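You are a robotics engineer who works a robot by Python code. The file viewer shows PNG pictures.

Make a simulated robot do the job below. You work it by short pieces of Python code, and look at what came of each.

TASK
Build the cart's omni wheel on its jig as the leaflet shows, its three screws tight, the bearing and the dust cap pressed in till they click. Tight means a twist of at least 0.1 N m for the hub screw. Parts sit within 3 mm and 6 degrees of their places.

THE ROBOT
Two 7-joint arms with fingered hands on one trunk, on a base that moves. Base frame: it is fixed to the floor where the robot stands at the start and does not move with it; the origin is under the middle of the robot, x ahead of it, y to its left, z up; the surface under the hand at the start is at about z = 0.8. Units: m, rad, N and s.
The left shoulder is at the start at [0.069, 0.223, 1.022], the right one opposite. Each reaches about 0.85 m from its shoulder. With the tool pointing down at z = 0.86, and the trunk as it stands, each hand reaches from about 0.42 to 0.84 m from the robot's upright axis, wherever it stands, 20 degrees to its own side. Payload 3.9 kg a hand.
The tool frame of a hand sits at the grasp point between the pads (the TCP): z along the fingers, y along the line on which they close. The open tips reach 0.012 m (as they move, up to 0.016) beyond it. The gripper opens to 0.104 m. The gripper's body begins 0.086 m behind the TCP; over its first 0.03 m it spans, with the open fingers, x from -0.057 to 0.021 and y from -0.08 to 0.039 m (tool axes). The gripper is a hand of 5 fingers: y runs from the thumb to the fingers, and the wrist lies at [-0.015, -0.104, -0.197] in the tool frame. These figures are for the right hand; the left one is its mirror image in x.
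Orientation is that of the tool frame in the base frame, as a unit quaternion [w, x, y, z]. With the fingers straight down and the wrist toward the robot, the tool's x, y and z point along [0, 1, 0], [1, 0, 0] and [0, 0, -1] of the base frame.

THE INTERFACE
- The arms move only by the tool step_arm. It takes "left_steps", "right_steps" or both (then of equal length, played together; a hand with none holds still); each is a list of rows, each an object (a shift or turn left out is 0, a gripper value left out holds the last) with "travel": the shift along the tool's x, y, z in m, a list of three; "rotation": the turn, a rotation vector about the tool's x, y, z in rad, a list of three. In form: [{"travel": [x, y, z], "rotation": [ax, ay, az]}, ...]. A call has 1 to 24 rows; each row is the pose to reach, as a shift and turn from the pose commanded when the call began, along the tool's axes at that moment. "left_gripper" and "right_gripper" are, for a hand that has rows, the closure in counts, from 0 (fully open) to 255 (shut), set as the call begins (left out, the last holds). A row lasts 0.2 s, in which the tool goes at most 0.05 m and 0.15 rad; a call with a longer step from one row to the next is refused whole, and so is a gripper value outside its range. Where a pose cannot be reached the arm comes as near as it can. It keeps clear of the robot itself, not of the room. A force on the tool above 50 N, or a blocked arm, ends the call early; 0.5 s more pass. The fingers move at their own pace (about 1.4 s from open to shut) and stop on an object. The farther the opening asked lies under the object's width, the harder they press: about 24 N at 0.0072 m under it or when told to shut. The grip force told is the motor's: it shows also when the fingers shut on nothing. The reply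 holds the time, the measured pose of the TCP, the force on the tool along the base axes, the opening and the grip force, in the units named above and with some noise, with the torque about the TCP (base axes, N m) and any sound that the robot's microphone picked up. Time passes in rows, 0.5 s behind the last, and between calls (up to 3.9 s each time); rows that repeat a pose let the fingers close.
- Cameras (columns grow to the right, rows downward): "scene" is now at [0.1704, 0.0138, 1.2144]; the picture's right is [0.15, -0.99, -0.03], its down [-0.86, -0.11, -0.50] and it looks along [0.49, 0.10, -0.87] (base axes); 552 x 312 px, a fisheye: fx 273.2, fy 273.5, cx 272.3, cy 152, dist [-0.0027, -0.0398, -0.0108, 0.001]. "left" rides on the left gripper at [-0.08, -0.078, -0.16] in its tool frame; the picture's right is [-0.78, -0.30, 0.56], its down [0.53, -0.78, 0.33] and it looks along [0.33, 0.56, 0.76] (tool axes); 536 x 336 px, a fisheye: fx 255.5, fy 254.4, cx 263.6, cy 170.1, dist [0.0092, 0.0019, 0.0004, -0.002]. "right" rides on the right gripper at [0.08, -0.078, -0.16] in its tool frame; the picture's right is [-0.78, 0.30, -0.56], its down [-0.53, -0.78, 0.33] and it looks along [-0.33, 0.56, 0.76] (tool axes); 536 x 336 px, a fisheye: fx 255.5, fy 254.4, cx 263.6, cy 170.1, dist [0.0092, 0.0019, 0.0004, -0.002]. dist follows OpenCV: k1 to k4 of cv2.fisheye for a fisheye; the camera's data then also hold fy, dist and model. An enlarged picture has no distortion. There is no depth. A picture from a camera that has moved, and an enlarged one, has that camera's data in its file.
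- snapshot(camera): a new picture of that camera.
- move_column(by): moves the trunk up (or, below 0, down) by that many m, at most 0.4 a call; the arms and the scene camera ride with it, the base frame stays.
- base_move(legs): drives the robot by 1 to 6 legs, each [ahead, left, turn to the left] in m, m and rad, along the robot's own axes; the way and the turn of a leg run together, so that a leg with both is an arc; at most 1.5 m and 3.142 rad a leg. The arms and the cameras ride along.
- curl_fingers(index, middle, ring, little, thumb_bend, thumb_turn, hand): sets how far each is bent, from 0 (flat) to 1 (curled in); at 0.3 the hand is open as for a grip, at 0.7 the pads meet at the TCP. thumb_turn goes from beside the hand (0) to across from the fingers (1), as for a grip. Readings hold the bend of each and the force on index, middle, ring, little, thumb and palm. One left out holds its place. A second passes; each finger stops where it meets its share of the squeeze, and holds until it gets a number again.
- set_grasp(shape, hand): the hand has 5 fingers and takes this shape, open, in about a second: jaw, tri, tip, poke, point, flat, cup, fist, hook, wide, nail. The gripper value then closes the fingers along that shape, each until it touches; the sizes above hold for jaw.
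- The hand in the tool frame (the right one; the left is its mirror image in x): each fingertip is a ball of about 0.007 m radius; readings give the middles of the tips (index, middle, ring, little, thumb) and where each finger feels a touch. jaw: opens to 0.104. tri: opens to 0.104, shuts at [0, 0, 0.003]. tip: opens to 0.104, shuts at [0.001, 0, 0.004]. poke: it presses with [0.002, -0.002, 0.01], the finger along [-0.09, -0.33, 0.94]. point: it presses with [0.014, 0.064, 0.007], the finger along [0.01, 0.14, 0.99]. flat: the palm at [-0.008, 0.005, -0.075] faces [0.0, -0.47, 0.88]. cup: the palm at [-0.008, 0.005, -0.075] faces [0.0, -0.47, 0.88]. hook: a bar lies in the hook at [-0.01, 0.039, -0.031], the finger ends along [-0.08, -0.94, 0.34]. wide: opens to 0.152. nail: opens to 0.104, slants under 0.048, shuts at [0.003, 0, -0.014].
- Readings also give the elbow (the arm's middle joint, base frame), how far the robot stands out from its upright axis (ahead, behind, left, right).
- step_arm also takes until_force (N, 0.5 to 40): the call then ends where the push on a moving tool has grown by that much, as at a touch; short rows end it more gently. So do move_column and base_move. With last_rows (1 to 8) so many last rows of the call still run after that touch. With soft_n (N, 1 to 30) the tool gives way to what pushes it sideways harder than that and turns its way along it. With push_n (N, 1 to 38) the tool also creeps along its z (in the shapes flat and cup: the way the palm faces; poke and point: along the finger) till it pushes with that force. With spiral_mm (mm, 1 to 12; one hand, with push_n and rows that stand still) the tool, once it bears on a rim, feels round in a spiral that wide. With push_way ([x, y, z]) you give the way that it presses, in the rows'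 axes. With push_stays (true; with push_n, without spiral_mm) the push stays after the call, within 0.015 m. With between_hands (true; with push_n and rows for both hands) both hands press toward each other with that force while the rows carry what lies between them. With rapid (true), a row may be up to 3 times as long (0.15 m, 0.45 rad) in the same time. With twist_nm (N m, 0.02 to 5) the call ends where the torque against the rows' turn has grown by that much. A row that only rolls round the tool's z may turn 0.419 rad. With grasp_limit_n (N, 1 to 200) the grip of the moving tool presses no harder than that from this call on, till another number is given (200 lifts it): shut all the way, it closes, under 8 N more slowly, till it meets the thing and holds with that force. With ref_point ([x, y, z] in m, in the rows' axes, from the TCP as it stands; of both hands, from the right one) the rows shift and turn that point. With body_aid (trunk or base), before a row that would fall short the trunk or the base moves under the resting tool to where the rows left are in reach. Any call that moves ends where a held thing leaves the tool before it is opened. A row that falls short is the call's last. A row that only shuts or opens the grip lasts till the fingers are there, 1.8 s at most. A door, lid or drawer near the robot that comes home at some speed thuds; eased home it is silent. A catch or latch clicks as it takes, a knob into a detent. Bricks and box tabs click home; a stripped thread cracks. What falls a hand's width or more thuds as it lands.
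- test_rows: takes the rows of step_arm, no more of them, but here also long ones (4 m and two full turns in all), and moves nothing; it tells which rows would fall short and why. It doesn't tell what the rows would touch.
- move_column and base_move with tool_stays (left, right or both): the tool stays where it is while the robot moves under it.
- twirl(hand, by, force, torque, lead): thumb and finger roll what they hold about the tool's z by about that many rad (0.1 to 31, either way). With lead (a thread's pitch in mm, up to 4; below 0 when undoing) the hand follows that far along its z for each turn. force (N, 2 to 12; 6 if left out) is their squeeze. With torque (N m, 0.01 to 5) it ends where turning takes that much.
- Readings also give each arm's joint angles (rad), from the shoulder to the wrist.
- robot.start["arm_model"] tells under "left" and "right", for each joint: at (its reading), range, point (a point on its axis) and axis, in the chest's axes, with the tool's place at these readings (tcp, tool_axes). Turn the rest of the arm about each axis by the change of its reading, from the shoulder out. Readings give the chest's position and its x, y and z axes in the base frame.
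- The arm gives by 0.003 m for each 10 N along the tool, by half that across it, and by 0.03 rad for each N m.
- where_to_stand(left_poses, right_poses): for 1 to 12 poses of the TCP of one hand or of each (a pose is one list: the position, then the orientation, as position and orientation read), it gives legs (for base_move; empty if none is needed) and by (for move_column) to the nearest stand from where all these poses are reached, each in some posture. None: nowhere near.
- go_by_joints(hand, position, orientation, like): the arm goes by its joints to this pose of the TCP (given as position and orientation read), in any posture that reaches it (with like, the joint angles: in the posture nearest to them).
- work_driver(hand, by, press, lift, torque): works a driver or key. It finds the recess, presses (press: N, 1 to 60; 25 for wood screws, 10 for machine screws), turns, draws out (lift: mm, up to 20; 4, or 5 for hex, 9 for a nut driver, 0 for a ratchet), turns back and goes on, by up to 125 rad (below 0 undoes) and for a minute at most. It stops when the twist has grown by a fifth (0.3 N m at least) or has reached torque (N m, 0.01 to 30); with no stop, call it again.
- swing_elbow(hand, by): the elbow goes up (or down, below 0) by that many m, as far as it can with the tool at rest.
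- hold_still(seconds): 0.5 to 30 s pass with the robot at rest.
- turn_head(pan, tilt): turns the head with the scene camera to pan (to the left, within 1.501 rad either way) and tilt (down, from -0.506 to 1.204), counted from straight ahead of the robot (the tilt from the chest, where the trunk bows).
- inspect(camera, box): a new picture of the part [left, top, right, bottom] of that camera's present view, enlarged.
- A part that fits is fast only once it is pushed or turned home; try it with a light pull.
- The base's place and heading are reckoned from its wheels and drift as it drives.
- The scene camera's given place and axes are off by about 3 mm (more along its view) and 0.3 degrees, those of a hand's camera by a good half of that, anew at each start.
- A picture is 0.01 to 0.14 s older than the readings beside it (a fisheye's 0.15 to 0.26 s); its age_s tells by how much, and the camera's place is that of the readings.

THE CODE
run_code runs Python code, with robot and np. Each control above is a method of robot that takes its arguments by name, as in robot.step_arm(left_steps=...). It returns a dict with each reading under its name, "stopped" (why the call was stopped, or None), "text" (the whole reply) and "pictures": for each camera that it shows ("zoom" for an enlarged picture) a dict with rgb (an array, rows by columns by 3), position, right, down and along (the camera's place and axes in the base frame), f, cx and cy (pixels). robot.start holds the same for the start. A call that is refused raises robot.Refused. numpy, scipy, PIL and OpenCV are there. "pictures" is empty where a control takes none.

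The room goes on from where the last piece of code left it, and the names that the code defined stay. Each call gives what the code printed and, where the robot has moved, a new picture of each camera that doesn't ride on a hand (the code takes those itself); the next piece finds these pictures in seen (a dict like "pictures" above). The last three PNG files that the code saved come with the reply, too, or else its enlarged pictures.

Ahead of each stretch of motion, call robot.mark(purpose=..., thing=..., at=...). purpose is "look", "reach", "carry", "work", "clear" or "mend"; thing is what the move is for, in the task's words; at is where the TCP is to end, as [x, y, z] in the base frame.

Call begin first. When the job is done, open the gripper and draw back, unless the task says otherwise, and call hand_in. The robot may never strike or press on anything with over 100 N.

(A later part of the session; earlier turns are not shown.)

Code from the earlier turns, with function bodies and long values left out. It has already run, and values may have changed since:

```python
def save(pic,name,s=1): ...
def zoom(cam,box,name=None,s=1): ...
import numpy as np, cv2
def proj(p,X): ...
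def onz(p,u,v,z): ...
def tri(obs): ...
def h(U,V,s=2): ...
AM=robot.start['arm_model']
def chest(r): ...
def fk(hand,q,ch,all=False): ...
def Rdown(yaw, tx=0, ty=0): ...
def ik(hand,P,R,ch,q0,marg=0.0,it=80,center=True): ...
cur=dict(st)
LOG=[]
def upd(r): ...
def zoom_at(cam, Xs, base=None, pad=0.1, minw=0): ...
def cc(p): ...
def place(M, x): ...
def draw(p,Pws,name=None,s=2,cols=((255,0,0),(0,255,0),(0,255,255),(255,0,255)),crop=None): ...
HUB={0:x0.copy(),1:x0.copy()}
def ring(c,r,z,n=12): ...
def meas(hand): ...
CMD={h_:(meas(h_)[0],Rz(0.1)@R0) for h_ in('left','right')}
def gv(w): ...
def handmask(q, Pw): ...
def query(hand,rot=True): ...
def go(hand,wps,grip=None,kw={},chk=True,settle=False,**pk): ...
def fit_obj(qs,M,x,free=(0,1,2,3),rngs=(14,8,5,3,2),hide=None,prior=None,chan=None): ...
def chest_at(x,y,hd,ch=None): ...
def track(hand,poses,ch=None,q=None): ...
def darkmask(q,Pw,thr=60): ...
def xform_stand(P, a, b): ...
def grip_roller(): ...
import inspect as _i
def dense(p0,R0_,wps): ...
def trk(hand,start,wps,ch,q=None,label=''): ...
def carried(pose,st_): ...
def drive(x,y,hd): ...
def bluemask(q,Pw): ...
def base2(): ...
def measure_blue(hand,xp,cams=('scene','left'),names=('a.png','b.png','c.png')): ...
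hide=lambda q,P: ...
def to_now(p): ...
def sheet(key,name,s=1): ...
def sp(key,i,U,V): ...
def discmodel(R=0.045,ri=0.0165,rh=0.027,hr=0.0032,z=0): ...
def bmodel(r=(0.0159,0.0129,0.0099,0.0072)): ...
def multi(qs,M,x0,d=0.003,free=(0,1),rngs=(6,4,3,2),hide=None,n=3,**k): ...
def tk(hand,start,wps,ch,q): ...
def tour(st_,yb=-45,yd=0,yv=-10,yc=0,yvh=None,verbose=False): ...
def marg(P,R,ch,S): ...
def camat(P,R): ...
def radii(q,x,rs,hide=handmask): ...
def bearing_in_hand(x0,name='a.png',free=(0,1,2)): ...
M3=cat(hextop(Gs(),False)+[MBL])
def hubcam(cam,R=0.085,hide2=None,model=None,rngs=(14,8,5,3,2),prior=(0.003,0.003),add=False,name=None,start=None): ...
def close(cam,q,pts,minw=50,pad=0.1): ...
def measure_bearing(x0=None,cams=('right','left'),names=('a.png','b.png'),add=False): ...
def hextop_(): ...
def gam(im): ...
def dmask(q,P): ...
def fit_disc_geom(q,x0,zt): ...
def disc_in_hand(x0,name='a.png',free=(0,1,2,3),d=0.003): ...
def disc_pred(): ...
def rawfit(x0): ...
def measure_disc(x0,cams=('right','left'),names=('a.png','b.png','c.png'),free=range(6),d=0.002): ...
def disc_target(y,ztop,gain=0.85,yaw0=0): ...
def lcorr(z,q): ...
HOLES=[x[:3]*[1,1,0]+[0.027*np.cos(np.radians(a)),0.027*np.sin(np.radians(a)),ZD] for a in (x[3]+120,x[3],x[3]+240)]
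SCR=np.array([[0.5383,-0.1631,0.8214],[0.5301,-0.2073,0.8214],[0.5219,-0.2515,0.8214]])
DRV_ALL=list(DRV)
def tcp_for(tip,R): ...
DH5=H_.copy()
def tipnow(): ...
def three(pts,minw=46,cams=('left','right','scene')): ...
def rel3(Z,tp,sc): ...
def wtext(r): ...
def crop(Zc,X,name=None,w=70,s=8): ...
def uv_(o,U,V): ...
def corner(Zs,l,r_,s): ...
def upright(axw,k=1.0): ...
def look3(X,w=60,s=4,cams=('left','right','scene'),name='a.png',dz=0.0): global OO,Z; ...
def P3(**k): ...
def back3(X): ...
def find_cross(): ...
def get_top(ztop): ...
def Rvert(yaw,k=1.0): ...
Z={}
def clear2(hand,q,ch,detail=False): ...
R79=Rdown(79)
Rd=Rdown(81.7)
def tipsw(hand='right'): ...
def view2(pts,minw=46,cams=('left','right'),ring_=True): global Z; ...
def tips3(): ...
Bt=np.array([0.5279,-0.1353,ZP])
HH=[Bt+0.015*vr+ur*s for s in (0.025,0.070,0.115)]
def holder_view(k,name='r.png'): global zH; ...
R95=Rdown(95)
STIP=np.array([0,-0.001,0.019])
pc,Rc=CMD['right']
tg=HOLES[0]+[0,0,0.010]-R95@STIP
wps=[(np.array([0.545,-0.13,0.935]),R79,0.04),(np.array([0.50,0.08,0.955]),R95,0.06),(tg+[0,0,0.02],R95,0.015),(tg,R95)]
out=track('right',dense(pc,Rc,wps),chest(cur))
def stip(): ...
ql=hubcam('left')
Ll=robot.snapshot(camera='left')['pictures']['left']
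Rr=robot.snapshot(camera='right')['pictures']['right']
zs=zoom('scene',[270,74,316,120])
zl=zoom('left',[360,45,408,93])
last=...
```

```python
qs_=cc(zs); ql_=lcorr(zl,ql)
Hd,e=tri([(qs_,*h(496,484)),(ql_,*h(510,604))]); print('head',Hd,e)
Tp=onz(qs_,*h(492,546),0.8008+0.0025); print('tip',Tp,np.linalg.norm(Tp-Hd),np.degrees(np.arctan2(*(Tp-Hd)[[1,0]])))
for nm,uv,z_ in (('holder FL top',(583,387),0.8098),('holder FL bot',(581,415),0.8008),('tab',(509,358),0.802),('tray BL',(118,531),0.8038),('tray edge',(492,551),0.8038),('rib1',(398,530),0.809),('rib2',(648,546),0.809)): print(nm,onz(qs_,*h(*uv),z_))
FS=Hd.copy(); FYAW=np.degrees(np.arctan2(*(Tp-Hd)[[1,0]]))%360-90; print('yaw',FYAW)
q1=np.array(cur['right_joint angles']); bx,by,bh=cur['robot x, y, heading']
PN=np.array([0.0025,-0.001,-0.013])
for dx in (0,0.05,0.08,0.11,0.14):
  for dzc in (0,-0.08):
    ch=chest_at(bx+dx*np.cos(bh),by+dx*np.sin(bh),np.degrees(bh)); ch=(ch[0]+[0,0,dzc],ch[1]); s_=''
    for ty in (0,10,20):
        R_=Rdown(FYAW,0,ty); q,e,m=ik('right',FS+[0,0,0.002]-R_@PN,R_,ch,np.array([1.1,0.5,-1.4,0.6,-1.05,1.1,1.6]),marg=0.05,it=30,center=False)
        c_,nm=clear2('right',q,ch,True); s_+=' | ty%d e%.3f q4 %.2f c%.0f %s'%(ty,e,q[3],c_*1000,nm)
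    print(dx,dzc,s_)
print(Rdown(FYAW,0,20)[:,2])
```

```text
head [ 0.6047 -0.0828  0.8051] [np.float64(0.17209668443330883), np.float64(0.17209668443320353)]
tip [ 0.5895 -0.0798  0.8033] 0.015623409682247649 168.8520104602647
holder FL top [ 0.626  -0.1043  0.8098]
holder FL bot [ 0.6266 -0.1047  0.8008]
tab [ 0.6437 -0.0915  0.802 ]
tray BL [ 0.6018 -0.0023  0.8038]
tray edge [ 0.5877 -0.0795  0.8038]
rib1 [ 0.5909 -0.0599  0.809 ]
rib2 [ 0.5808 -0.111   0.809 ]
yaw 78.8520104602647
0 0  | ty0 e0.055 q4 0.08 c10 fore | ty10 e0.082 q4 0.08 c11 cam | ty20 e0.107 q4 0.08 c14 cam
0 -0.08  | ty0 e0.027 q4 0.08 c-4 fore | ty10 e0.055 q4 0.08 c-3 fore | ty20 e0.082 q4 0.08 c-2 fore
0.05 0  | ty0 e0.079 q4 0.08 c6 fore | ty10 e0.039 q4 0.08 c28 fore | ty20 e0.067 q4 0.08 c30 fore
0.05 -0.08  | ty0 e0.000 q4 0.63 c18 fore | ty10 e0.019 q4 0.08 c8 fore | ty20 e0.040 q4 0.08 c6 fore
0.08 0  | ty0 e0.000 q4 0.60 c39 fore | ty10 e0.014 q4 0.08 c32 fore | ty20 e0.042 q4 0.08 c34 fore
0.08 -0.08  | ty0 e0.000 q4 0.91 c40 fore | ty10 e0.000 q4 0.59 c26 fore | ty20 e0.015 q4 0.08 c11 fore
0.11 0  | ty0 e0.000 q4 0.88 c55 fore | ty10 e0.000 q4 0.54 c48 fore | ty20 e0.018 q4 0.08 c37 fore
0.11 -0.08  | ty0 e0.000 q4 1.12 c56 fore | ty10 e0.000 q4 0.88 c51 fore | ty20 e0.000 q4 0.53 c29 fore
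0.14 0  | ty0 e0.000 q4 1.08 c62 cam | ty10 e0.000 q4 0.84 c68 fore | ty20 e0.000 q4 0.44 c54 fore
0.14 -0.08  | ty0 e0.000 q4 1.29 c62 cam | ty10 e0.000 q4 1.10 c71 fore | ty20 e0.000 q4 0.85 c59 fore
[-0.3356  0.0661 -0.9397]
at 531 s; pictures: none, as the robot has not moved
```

```python
def Rside(az,tilt):
    # tool z along azimuth az, pointing down by tilt; tool x down
    a=np.radians(az); t=np.radians(tilt); z=np.array([np.cos(a)*np.cos(t),np.sin(a)*np.cos(t),-np.sin(t)]); y=np.array([-np.sin(a),np.cos(a),0]); return np.c_[np.cross(y,z),y,z]
print(Rside(0,12), Rdown(90,0,-78))
CAP0=np.array([0.269,-0.237,0.815])
def trk2(start,wps,ch,q,label):
    out=track('right',dense(*start,wps),ch,q); q=out[-1][0]; cl=[clear2('right',o[0],ch,True) for o in out]; c_=min(cl)
    print('   %-10s err %.4f marg %.2f clear %.0f %s'%(label,max(o[1] for o in out),min(o[2] for o in out),c_[0]*1000,c_[1]),np.round(q,2),np.round(out[-1][4],2)); return q
for dx,dy,dh in ((0.09,0,0),(0.09,0.04,0),(0.10,0.0,8)):
    ch=chest_at(bx+dx,by+dy,np.degrees(bh)+dh); print('stand',dx,dy,dh)
    q,e,m=ik('right',CMD['right'][0]+[0.06,0,0.04],R95,ch,q1,marg=0.05,it=30,center=False); st0=(CMD['right'][0]+[0.06,0,0.04],R95)
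    Rf=Rdown(FYAW); pf=FS+[0,0,0.002]-Rf@PN
    q=trk2(st0,[(np.array([0.60,-0.04,0.93]),Rf),(pf+[0,0,0.04],Rf),(pf,Rf)],ch,q,'pick')
    for az in (0,20):
        Rq=Rside(az,12); pq=HOLES[0]+[0,0,0.010]-Rq@PN
        qq=trk2((pf,Rf),[(pf+[0,0,0.12],Rf),(np.array([0.55,0.10,0.96]),Rdown(95,0,-25)),(pq+[0.02,0,0.06],Rq),(pq,Rq)],ch,q,'side%d'%az)
    for yw in (79,104):
      for k in (1,2):
        R_=Rdown(yw); b=SCR[k]+[0,0,-0.015]
        q2=trk2((pq+[0,0,0.05],Rq),[(np.array([0.53,0.08,0.96]),R95),(b+[0.02,0.03,0.12],R_),(b+[0,0,0.04],R_),(b,R_)],ch,qq,'scr%d y%d'%(k,yw))
    for yh in (95,110):
      for k in (1,2):
        R2=Rdown(yh); q3=trk2((b,R_),[(b+[0,0,0.03],R_),(b+[0.02,0.04,0.12],R_),(np.array([0.52,0.08,0.96]),R2),(HOLES[k]+[0,0,0.04],R2),(HOLES[k]+[0,0,-0.002],R2)],ch,q2,'hole%d y%d'%(k,yh))
    DRV=DRV_ALL[1:]
    q4=trk2((HOLES[2]+[0,0,0.04],R2),[(np.array([0.43,0.05,1.07]),Rd),(np.array([0.404,-0.094,1.07]),Rd),(np.array([0.404,-0.094,0.984]),Rd)],ch,q3,'driver')
    for yh in (95,110): trk2((np.array([0.404,-0.094,0.984]),Rd),[(np.array([0.404,-0.094,1.10]),Rd),(HOLES[0]+[0,0,0.21],Rdown(yh)),(HOLES[0]+[0,0,0.18],Rdown(yh))],ch,q4,'drive%d'%yh)
    DRV=list(DRV_ALL)
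    for yc in (80,100,120): trk2((np.array([0.404,-0.094,1.08]),Rd),[(np.array([0.30,-0.20,1.05]),Rdown(yc)),(CAP0+[0,0,0.08],Rdown(yc)),(CAP0,Rdown(yc))],ch,q4,'cap%d'%yc)
```

```text
[[-0.2079 -0.      0.9781]
 [ 0.      1.      0.    ]
 [-0.9781  0.     -0.2079]] [[-0.2079  0.      0.9781]
 [ 0.      1.     -0.    ]
 [-0.9781  0.     -0.2079]]
stand 0.09 0 0
   pick       err 0.0000 marg 0.46 clear 46 fore [ 1.07  0.44 -1.46  0.71 -1.1   0.91  1.77] [ 0.34 -0.27  1.12]
   side0      err 0.0393 marg 0.05 clear 11 fore [-0.33 -0.28 -0.47  1.79 -2.76  0.28  0.91] [-0.03 -0.08  0.96]
   side20     err 0.0000 marg 0.05 clear 6 fore [ 0.1   0.28 -0.88  1.81 -2.81  0.25  1.62] [ 0.11 -0.24  0.95]
   scr1 y79   err 0.0000 marg 0.08 clear -10 fore [ 0.47  0.47 -0.14  1.16 -2.02  1.48  1.76] [ 0.22 -0.31  1.01]
   scr2 y79   err 0.0000 marg 0.08 clear -10 fore [ 0.45  0.53 -0.09  1.12 -1.98  1.51  1.68] [ 0.22 -0.33  1.02]
   scr1 y104  err 0.0000 marg 0.08 clear -10 fore [ 0.66  0.47 -0.3   0.89 -1.96  1.66  1.34] [ 0.27 -0.3   1.04]
   scr2 y104  err 0.0000 marg 0.08 clear -10 fore [ 0.66  0.53 -0.28  0.85 -1.94  1.69  1.26] [ 0.26 -0.32  1.05]
   hole1 y95  err 0.0000 marg 0.14 clear -16 fore [ 0.61 -0.03 -0.6   1.38 -2.31  1.49  2.27] [ 0.26 -0.13  1.  ]
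   hole2 y95  err 0.0000 marg 0.14 clear -17 fore [ 0.5   0.06 -0.58  1.59 -2.29  1.55  2.3 ] [ 0.23 -0.17  0.98]
   hole1 y110 err 0.0000 marg 0.14 clear -15 fore [ 0.69 -0.05 -0.62  1.24 -2.19  1.58  2.01] [ 0.28 -0.12  1.02]
   hole2 y110 err 0.0000 marg 0.14 clear -25 fore [ 0.58  0.04 -0.6   1.46 -2.18  1.64  2.06] [ 0.25 -0.16  1.  ]
   driver     err 0.0000 marg 0.05 clear 28 fing [ 0.35  0.49 -0.14  2.08 -1.95  1.8   2.5 ] [ 0.19 -0.31  1.  ]
   drive95    err 0.0000 marg 0.05 clear 39 fing [ 0.89  0.01 -0.69  1.72 -2.07  1.74  2.75] [ 0.32 -0.14  1.07]
   drive110   err 0.0000 marg 0.05 clear 39 fing [ 0.94 -0.01 -0.69  1.59 -1.93  1.78  2.5 ] [ 0.33 -0.13  1.08]
   cap80      err 0.0000 marg 0.05 clear 15 fing [-0.42  0.39  0.4   2.04 -1.99  1.64  1.75] [-0.03 -0.31  0.98]
   cap100     err 0.0000 marg 0.05 clear 15 fing [-0.35  0.56  0.24  1.96 -1.89  1.7   1.57] [-0.   -0.35  1.  ]
   cap120     err 0.0000 marg 0.05 clear 15 fing [-0.24  0.75  0.    1.91 -1.78  1.71  1.4 ] [ 0.04 -0.4   1.02]
stand 0.09 0.04 0
   pick       err 0.0000 marg 0.50 clear 39 fore [ 1.06  0.49 -1.44  0.68 -1.06  0.95  1.69] [ 0.33 -0.25  1.12]
   side0      err 0.1715 marg 0.05 clear 26 fore [ 1.16  0.47 -1.64  1.99 -2.81  0.9   2.95] [ 0.35 -0.24  1.14]
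   side20     err 0.0000 marg 0.05 clear 13 fore [ 0.1   0.41 -0.89  1.88 -2.81  0.21  1.71] [ 0.12 -0.25  0.96]
   scr1 y79   err 0.0000 marg 0.10 clear -1 fore [ 0.51  0.64 -0.32  1.08 -1.8   1.39  1.71] [ 0.22 -0.31  1.04]
   scr2 y79   err 0.0000 marg 0.10 clear -1 fore [ 0.51  0.69 -0.28  1.02 -1.76  1.42  1.61] [ 0.22 -0.32  1.05]
   scr1 y104  err 0.0000 marg 0.10 clear -1 fore [ 0.73  0.58 -0.49  0.8  -1.77  1.6   1.27] [ 0.27 -0.29  1.06]
   scr2 y104  err 0.0000 marg 0.10 clear -1 fore [ 0.74  0.63 -0.47  0.72 -1.76  1.63  1.17] [ 0.27 -0.3   1.07]
   hole1 y95  err 0.0000 marg 0.23 clear -22 fore [ 0.66  0.17 -0.74  1.47 -2.11  1.41  2.33] [ 0.27 -0.16  1.01]
   hole2 y95  err 0.0000 marg 0.23 clear -24 fore [ 0.56  0.27 -0.71  1.66 -2.1   1.44  2.37] [ 0.25 -0.19  1.  ]
   hole1 y110 err 0.0000 marg 0.22 clear -24 fore [ 0.73  0.13 -0.75  1.33 -2.    1.51  2.06] [ 0.29 -0.14  1.03]
   hole2 y110 err 0.0000 marg 0.22 clear -31 fore [ 0.63  0.24 -0.73  1.54 -1.98  1.54  2.11] [ 0.27 -0.18  1.01]
   driver     err 0.0000 marg 0.17 clear 28 fing [ 0.32  0.67 -0.13  2.06 -1.81  1.69  2.46] [ 0.18 -0.33  1.02]
   drive95    err 0.0000 marg 0.12 clear 39 fing [ 0.9   0.14 -0.69  1.8  -1.97  1.72  2.77] [ 0.33 -0.14  1.07]
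   drive110   err 0.0000 marg 0.12 clear 39 fing [ 0.94  0.11 -0.69  1.68 -1.84  1.78  2.51] [ 0.33 -0.13  1.08]
   cap80      err 0.0000 marg 0.10 clear 15 fing [-0.43  0.45  0.47  1.96 -1.92  1.65  1.68] [-0.03 -0.29  0.99]
   cap100     err 0.0000 marg 0.05 clear 15 fing [-0.36  0.59  0.32  1.89 -1.84  1.73  1.48] [-0.   -0.33  1.  ]
   cap120     err 0.0000 marg 0.05 clear 15 fing [-0.28  0.78  0.1   1.84 -1.75  1.74  1.3 ] [ 0.04 -0.37  1.03]
stand 0.1 0.0 8
   pick       err 0.0000 marg 0.30 clear 56 cam [ 1.04  0.72 -1.52  1.02 -1.08  0.76  1.89] [ 0.36 -0.31  1.13]
   side0      err 0.0515 marg 0.05 clear 1 fore [-0.41 -0.3  -0.39  1.87 -2.77  0.24  0.9 ] [-0.03 -0.09  0.97]
   side20     err 0.0000 marg 0.05 clear -1 fore [-0.09  0.26 -0.69  1.9  -2.81  0.27  1.51] [ 0.11 -0.24  0.94]
   scr1 y79   err 0.0000 marg 0.05 clear -32 fore [ 0.26  0.42  0.24  1.35 -2.16  1.62  1.74] [ 0.22 -0.28  0.98]
   scr2 y79   err 0.0000 marg 0.05 clear -31 fore [ 0.24  0.48  0.3   1.31 -2.13  1.65  1.66] [ 0.22 -0.3   0.99]
   scr1 y104  err 0.0000 marg 0.05 clear -32 fore [ 0.42  0.51  0.03  1.14 -2.05  1.76  1.39] [ 0.27 -0.29  1.01]
   scr2 y104  err 0.0000 marg 0.05 clear -31 fore [ 0.39  0.6   0.04  1.1  -1.99  1.76  1.32] [ 0.26 -0.32  1.02]
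   hole1 y95  err 0.0000 marg 0.05 clear -33 fore [ 0.47  0.01 -0.42  1.57 -2.41  1.58  2.28] [ 0.26 -0.12  0.98]
   hole2 y95  err 0.0000 marg 0.05 clear -31 fore [ 0.36  0.07 -0.4   1.75 -2.39  1.64  2.31] [ 0.23 -0.15  0.96]
   hole1 y110 err 0.0000 marg 0.05 clear -34 fore [ 0.55  0.01 -0.45  1.44 -2.28  1.66  2.06] [ 0.28 -0.12  0.99]
   hole2 y110 err 0.0000 marg 0.05 clear -34 fore [ 0.44  0.08 -0.42  1.64 -2.26  1.72  2.09] [ 0.26 -0.15  0.97]
   driver     err 0.0000 marg 0.05 clear 17 fore [ 0.16  0.55  0.07  2.23 -1.92  1.8   2.54] [ 0.2  -0.32  0.99]
   drive95    err 0.0000 marg 0.05 clear 12 fore [ 0.83  0.12 -0.61  1.88 -2.09  1.78  2.85] [ 0.35 -0.14  1.05]
   drive110   err 0.0000 marg 0.05 clear 17 fore [ 0.88  0.12 -0.63  1.76 -1.93  1.8   2.62] [ 0.36 -0.14  1.07]
   cap80      err 0.0055 marg 0.05 clear 15 fing [-0.57  0.24  0.62  2.11 -1.99  1.67  1.67] [-0.03 -0.29  0.99]
   cap100     err 0.0000 marg 0.05 clear 15 fing [-0.54  0.42  0.48  2.05 -1.91  1.73  1.51] [-0.   -0.34  1.  ]
   cap120     err 0.0000 marg 0.05 clear 15 fing [-0.5   0.61  0.31  2.   -1.84  1.76  1.35] [ 0.04 -0.38  1.02]
at 531 s; pictures: none, as the robot has not moved
```

```python
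lim=np.array(AM['right']['range'])
def family(P_,R_,ch,seeds,hand='right'):
    out=[]
    for qi in seeds:
        q,e,m=ik(hand,P_,R_,ch,qi,marg=0.02,it=25,center=False)
        if e<1e-4: out.append((fk(hand,q,ch,True)[2][3][2],m,clear2(hand,q,ch) if hand=='right' else 0,q))
    return sorted(out,key=lambda t:t[0])
seeds=[np.array([a,0.3,-0.8-a*0.6,1.8,q5,0.5,-1.2-q5]) for a in (-0.3,0.1,0.5,0.9,1.3) for q5 in (-2.5,-1.5)]
for dx in (0.0,0.08):
  for dzc in (0,-0.1):
    ch=chest_at(bx+dx,by,np.degrees(bh)); ch=(ch[0]+[0,0,dzc],ch[1])
    for az in (-10,10,25,40):
        Rq=Rside(az,12); pq=HOLES[0]+[0,0,0.010]-Rq@PN
        f=[t for t in family(pq,Rq,ch,seeds) if t[3][5]>0]
        print(dx,dzc,az,' | '.join('ez%.2f m%.2f c%.0f q5 %.1f q6 %.1f q7 %.1f'%(t[0],t[1],t[2]*1000,*t[3][4:]) for t in f[::2][:4]))
```

```text
0.0 0 -10 
0.0 0 10 ez0.94 m0.34 c116 q5 -2.5 q6 0.3 q7 1.1 | ez0.94 m0.31 c116 q5 -2.4 q6 0.4 q7 0.9 | ez0.94 m0.25 c116 q5 -2.6 q6 0.3 q7 1.2 | ez0.94 m0.18 c116 q5 -2.7 q6 0.3 q7 1.4
0.0 0 25 ez0.95 m0.56 c62 q5 -1.9 q6 0.4 q7 0.7 | ez0.98 m0.71 c62 q5 -1.9 q6 0.2 q7 0.9 | ez0.99 m0.76 c61 q5 -2.0 q6 0.1 q7 1.1 | ez1.00 m0.47 c60 q5 -2.4 q6 0.1 q7 1.6
0.0 0 40 ez0.96 m0.58 c11 q5 -1.5 q6 0.7 q7 0.4 | ez0.98 m0.70 c11 q5 -1.3 q6 0.6 q7 0.3 | ez0.99 m0.74 c11 q5 -1.2 q6 0.5 q7 0.3 | ez1.02 m0.80 c9 q5 -0.9 q6 0.4 q7 0.1
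0.0 -0.1 -10 
0.0 -0.1 10 ez0.84 m0.08 c116 q5 -2.8 q6 0.6 q7 1.4 | ez0.84 m0.04 c116 q5 -2.8 q6 0.6 q7 1.5 | ez0.84 m0.02 c116 q5 -2.8 q6 0.6 q7 1.5 | ez0.84 m0.02 c116 q5 -2.8 q6 0.6 q7 1.5
0.0 -0.1 25 ez0.85 m0.50 c62 q5 -2.3 q6 0.7 q7 1.1 | ez0.86 m0.58 c62 q5 -2.3 q6 0.6 q7 1.2 | ez0.87 m0.54 c62 q5 -2.3 q6 0.5 q7 1.4 | ez0.88 m0.48 c62 q5 -2.4 q6 0.5 q7 1.5
0.0 -0.1 40 ez0.88 m0.65 c11 q5 -1.7 q6 0.7 q7 0.8 | ez0.90 m0.74 c11 q5 -1.7 q6 0.6 q7 0.8 | ez0.93 m0.84 c8 q5 -1.5 q6 0.4 q7 0.8 | ez0.97 m0.84 c6 q5 -1.3 q6 0.3 q7 0.8
0.08 0 -10 
0.08 0 10 ez0.93 m0.02 c116 q5 -2.8 q6 0.3 q7 1.4 | ez0.93 m0.03 c116 q5 -2.8 q6 0.3 q7 1.3 | ez0.93 m0.07 c116 q5 -2.8 q6 0.3 q7 1.3 | ez0.94 m0.16 c116 q5 -2.7 q6 0.3 q7 1.2
0.08 0 25 ez0.94 m0.56 c62 q5 -2.1 q6 0.4 q7 0.8 | ez0.94 m0.64 c62 q5 -2.2 q6 0.3 q7 1.0 | ez0.95 m0.59 c62 q5 -2.3 q6 0.3 q7 1.1 | ez0.95 m0.48 c62 q5 -2.4 q6 0.2 q7 1.3
0.08 0 40 ez0.95 m0.67 c11 q5 -1.7 q6 0.6 q7 0.5 | ez0.98 m0.83 c8 q5 -1.4 q6 0.4 q7 0.5 | ez0.99 m0.83 c7 q5 -1.3 q6 0.3 q7 0.4 | ez1.00 m0.83 c5 q5 -1.2 q6 0.2 q7 0.4
0.08 -0.1 -10 
0.08 -0.1 10 ez0.84 m0.02 c116 q5 -2.8 q6 0.7 q7 1.2 | ez0.84 m0.02 c116 q5 -2.8 q6 0.7 q7 1.2 | ez0.84 m0.02 c116 q5 -2.8 q6 0.7 q7 1.2 | ez0.85 m0.02 c116 q5 -2.8 q6 0.7 q7 1.2
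0.08 -0.1 25 ez0.83 m0.42 c62 q5 -2.4 q6 0.8 q7 1.1 | ez0.84 m0.37 c62 q5 -2.5 q6 0.7 q7 1.3 | ez0.85 m0.32 c62 q5 -2.5 q6 0.6 q7 1.4 | ez0.86 m0.23 c61 q5 -2.6 q6 0.6 q7 1.6
0.08 -0.1 40 ez0.86 m0.57 c11 q5 -2.0 q6 0.7 q7 1.0 | ez0.88 m0.57 c8 q5 -1.9 q6 0.6 q7 1.1 | ez0.91 m0.57 c5 q5 -2.0 q6 0.4 q7 1.2 | ez0.93 m0.57 c1 q5 -2.0 q6 0.3 q7 1.4
at 531 s; pictures: none, as the robot has not moved
```

```python
pc,Rc=CMD['right']; Rf=Rdown(FYAW)
robot.mark(purpose='mend',thing='first screw',at=[0.608,-0.083,0.795])
r=go('right',[(pc+[0.01,0,0.035],Rc,0.03),(np.array([0.50,0.04,0.965]),Rdown(85))],vmax=0.04,start_slow=0.012,end_slow=0.02)
r=upd(robot.base_move(legs=[[0.085,0,0]],tool_stays='left')); print(r['stopped'],cur['robot x, y, heading'],cur['left_position'],cur['right_position'],cur['chest position'])
CMD['right']=query('right'); CMD['left']=query('left'); print(CMD['right'])
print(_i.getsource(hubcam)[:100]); x5=HUB[5].copy()
p=zoom_at('scene',ring(x5,0.095,x5[2]+0.046),pad=0.03); q=cc(p)
xn,a,b,m=fit_obj([q],M3,np.r_[x5,0,0][:6],free=(0,1,3),hide=lambda q,P:handmask(q,P)|darkmask(q,P,22)); print(xn,a,b,m,(xn[:4]-x5[:4])*[1000,1000,1000,1]); draw(q,[place(M3,xn)[0]],'a.png')
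```

```text
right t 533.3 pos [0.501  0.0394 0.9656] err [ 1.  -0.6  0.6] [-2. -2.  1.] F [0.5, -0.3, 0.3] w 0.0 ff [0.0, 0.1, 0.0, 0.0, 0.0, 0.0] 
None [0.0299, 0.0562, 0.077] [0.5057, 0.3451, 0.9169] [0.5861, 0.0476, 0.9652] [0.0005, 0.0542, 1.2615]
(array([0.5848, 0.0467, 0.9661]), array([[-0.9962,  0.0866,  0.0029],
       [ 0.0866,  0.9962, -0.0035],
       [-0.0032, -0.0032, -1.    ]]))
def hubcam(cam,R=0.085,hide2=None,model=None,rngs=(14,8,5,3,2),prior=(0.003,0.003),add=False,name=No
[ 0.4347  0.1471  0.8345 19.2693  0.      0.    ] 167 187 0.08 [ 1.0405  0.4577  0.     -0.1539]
at 536 s; pictures: scene, a.png
```

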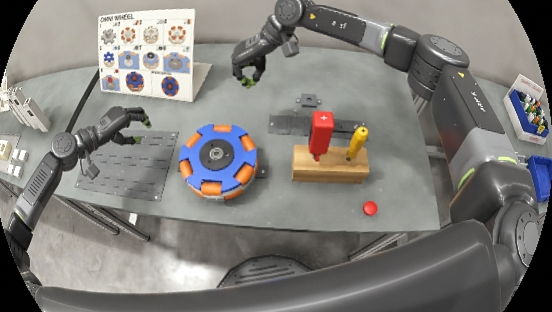

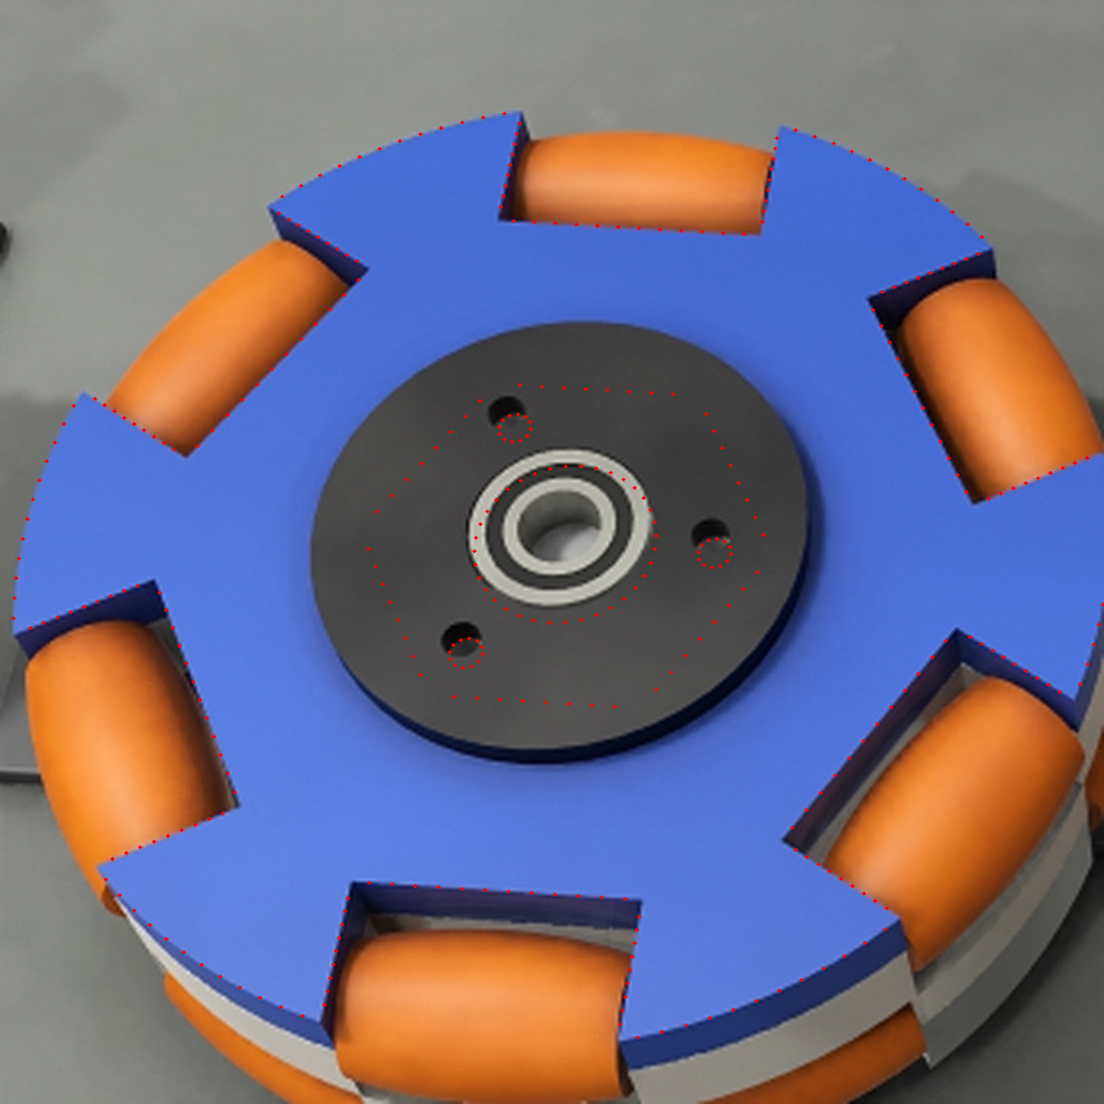

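```python
HUB[6]=np.array(HUB[5],float).copy(); HUB[6][:4]=xn[:4]; STAND=6
T56=lambda P:xform_stand(P,5,6)
HOLES=[T56(P_) for P_ in HOLES]; HH=[T56(P_) for P_ in HH]; SCR=np.array([T56(P_) for P_ in SCR]); DH6=T56(DH5); FS=T56(FS); Bt=T56(Bt)
DRV_ALL=[(T56(a),T56(b),r_) for a,b,r_ in DRV_ALL]; DRV=list(DRV_ALL)
ql=hubcam('left')
zs=zoom_at('scene',FS[None],minw=46); zl=zoom_at('left',FS[None],minw=48)
print((proj(cc(zs),FS)+0.5)*2-0.5,(proj(lcorr(zl,ql),FS)+0.5)*2-0.5); save(zs,'s.png',2)
robot.mark(purpose='mend',thing='first screw',at=[0.608,-0.083,0.795])
r=upd(robot.set_grasp(shape='nail',hand='right'))
PN=np.array([0.0026,-0.0005,-0.0137])
tg=FS*[1,1,0]+[0,0,0.8008+0.0085+0.016]-Rf@PN
wps=[(tg+[0,0,0.06],Rf,0.04),(tg,Rf)]
trk2(CMD['right'],wps,chest(cur),np.array(cur['right_joint angles']),'to screw')
r=go('right',wps,grip=gv(0.022),kw=dict(grasp_limit_n=5),settle=True,vmax=0.036,start_slow=0.012,end_slow=0.006,acc=0.008); print(cur['right_fingertips'],cur['right_joint angles'])
view2(np.vstack([tipsw(),FS]),minw=64,cams=('left','right','scene'))
```

```text
left hub fit 150 175 0.06 shift mm [-1.1  -1.35  0.2 ] rot mrad [-0.1  0.6  1.7]
[[560.965  589.3874]] [[502.3436 562.0975]]
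   to screw   err 0.0000 marg 0.69 clear 54 fore [ 1.09  0.46 -1.44  0.72 -1.11  0.94  1.79] [ 0.33 -0.27  1.12]
right t 539.2 pos [ 0.6073 -0.0839  0.8107] err [-0.5 -1.1 -0.9] [0. 4. 4.] F [0.9, 0.7, 0.5] w 0.0225 ff [0.1, 0.0, 0.1, 0.0, 0.1, 0.1] 
[[0.0022, 0.0192, -0.0144], [-0.008, -0.0045, -0.0471], [-0.0249, -0.0066, -0.0551], [-0.0358, -0.0085, -0.0622], [0.0021, -0.0196, -0.0155]] [1.091, 0.461, -1.438, 0.728, -1.115, 0.944, 1.782]
left [[415.0, 646.0], [539.0, 492.0], [525.0, 675.0]]
right [[681.0, 120.0], [445.0, 865.0], [338.0, 540.0]]
scene [[466.0, 571.0], [664.0, 579.0], [553.0, 642.0]]
at 539 s; pictures: scene, l.png, r.png, s.png
```

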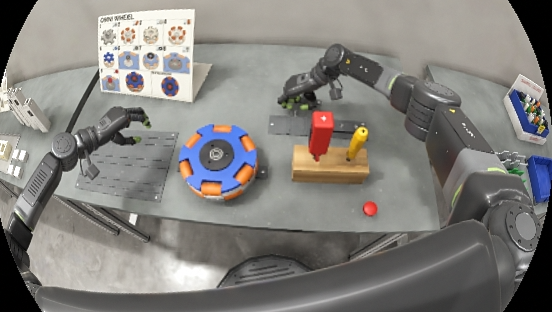

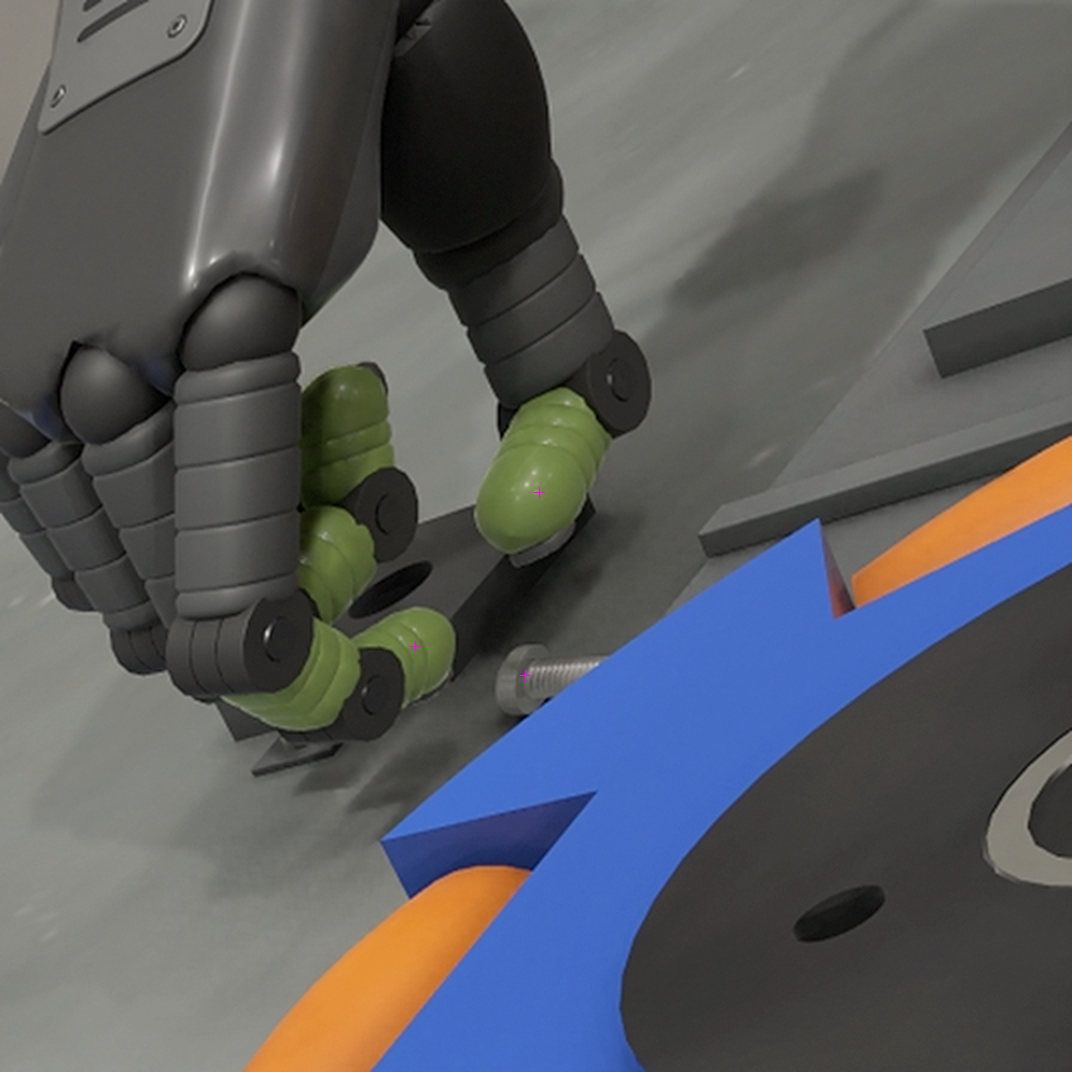

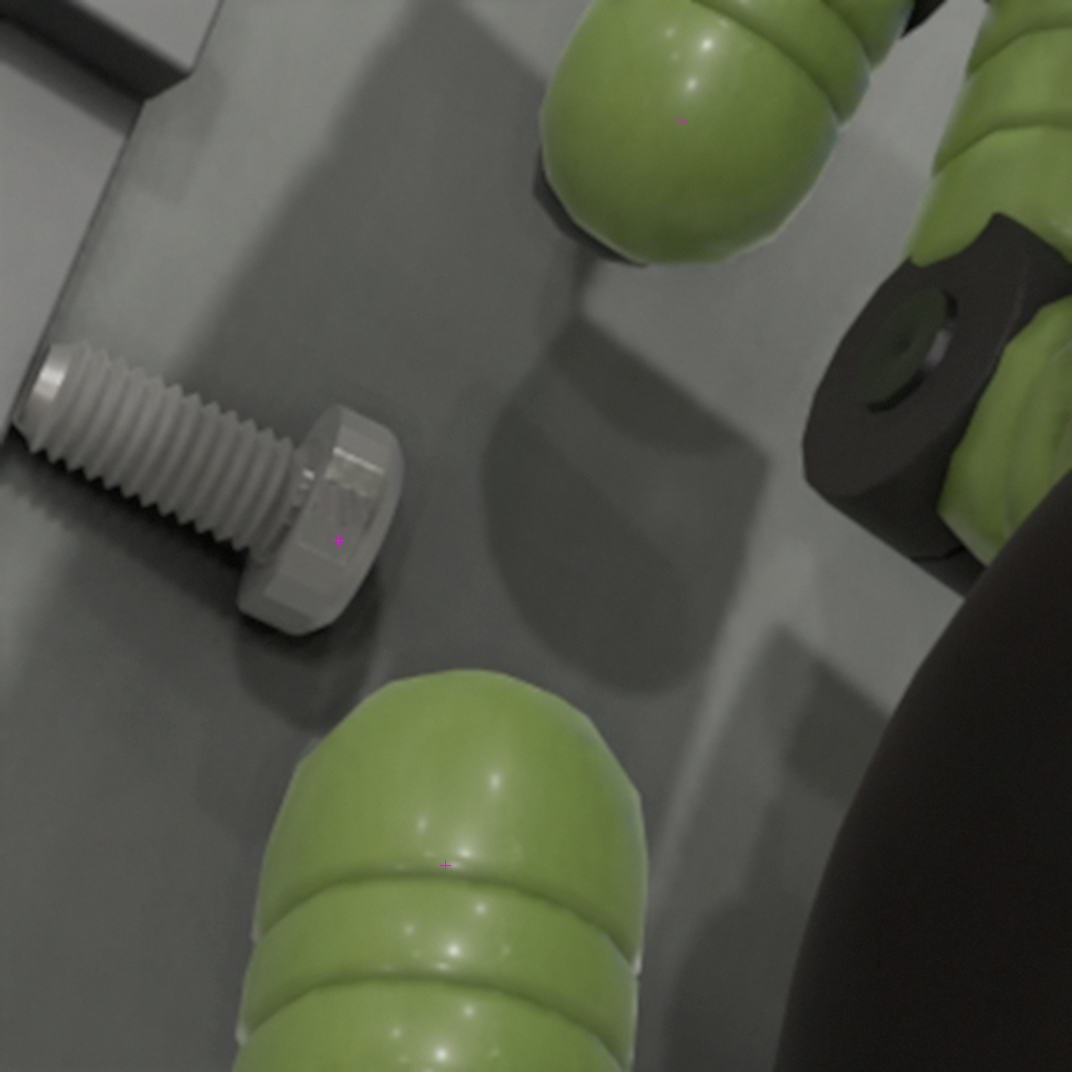

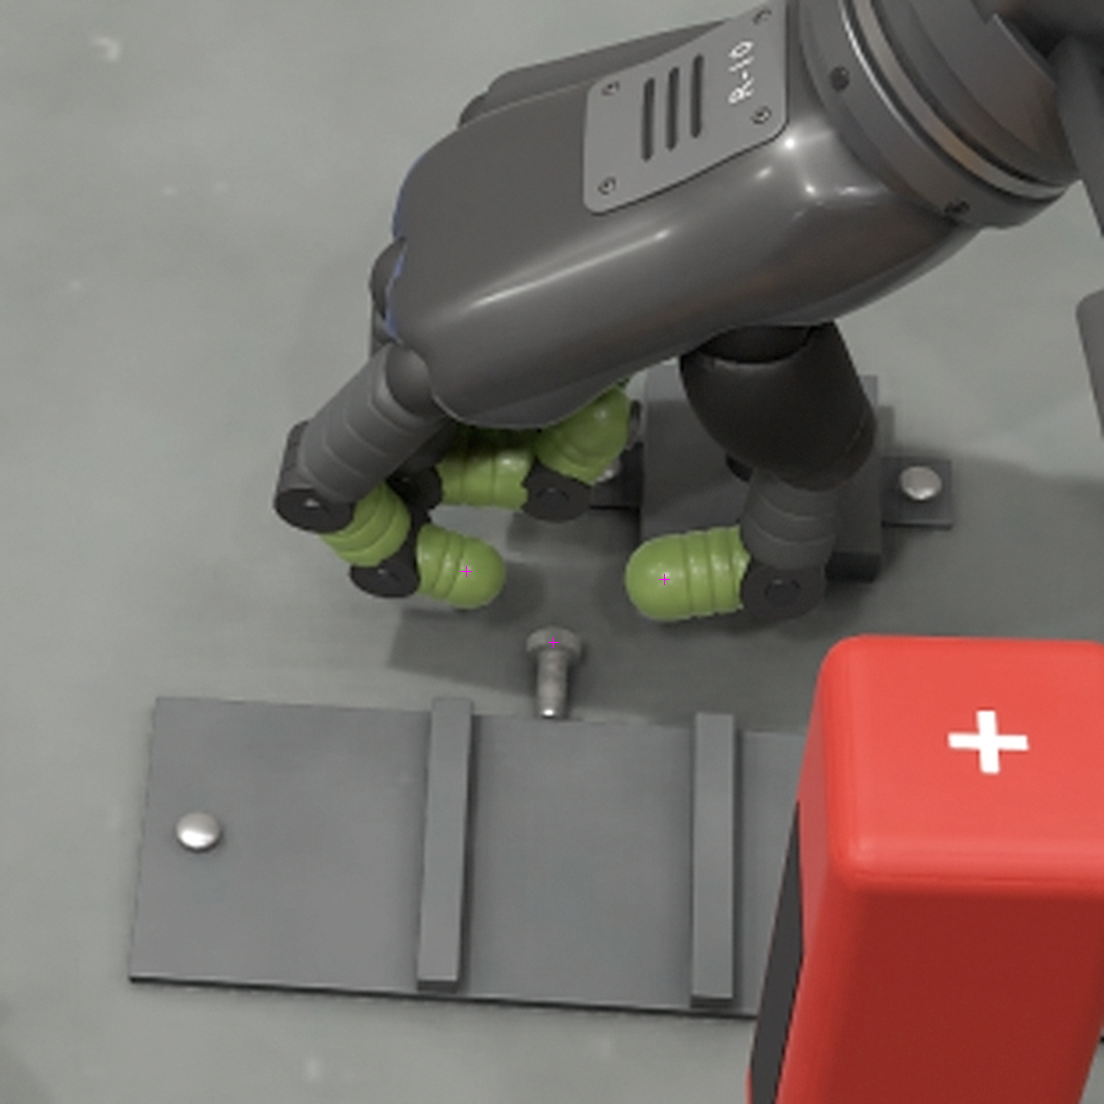

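```python
def T3(**k):
    X,e=tri([(Z[c_],*h(*uv)) for c_,uv in k.items()]); print(np.round(X,4),np.round(e,2)); return X
I_=T3(left=(416,645),right=(688,118),scene=(471,573)); Th=T3(left=(524,505),right=(455,862),scene=(667,578)); Hd=T3(left=(521,680),right=(320,519),scene=(553,645))
Tp=T3(right=(38,385),scene=(549,712)); print('axis',(Tp-Hd)*1000,np.degrees(np.arctan2(*(Tp-Hd)[[1,0]])))
for nm,X in (('index',I_),('thumb',Th)): print(nm,Rf.T@(X-Hd)*1000)
print(tipsw())
# right camera alone, with heights from the others
a_=onz(Z['right'],*h(688,118),I_[2]); b_=onz(Z['right'],*h(455,862),Th[2]); c_=onz(Z['right'],*h(320,519),Hd[2]); print(Rf.T@(a_-c_)*1000,Rf.T@(b_-c_)*1000)
```

```text
[ 0.6086 -0.065   0.8253] [0.23 0.52 0.64]
[ 0.6033 -0.1027  0.8251] [1.13 0.78 1.12]
[ 0.6048 -0.0822  0.8048] [0.84 0.69 0.64]
[ 0.5887 -0.0797  0.8034] [0.25 0.25]
axis [-16.0766   2.4913  -1.3723] 171.19118740297498
index [ -0.4302  17.6074 -20.4998]
thumb [ -2.4905 -20.3909 -20.282 ]
[[ 0.6088 -0.0646  0.8251]
 [ 0.6016 -0.1028  0.8262]]
[ -1.473   18.1034 -20.4998] [ -2.5356 -20.0583 -20.282 ]
at 539 s; pictures: none, as the robot has not moved
```

```python
pc,Rc=CMD['right']; d=Rf@[0.0024,0.0012,0]
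tg=pc+d+[0,0,-0.0135]
robot.mark(purpose='mend',thing='first screw',at=list(np.round(tg-[0,0,0.003],3)))
r=go('right',[(pc+d+[0,0,-0.006],Rc,0.003),(tg,Rc)],settle=True,vmax=0.006,start_slow=0.004,end_slow=0.003,chk=False); print(cur['right_fingertips'])
view2(np.vstack([tipsw(),FS]),minw=64,cams=('left','right','scene'))
```

```text
right t 540.6 pos [ 0.6045 -0.0808  0.7984] err [-1.2  0.4  0.3] [0. 4. 4.] F [0.5, -0.2, -0.6] w 0.022 ff [0.0, 0.1, 0.0, 0.0, 0.0, 0.0] 
[[0.0022, 0.0192, -0.0144], [-0.008, -0.0045, -0.0471], [-0.0249, -0.0066, -0.0551], [-0.0358, -0.0085, -0.0622], [0.0021, -0.0196, -0.0155]]
left [[419.0, 662.0], [541.0, 508.0], [489.0, 624.0]]
right [[631.0, 126.0], [396.0, 864.0], [464.0, 573.0]]
scene [[465.0, 592.0], [661.0, 600.0], [568.0, 610.0]]
at 541 s; pictures: scene, l.png, r.png, s.png
```

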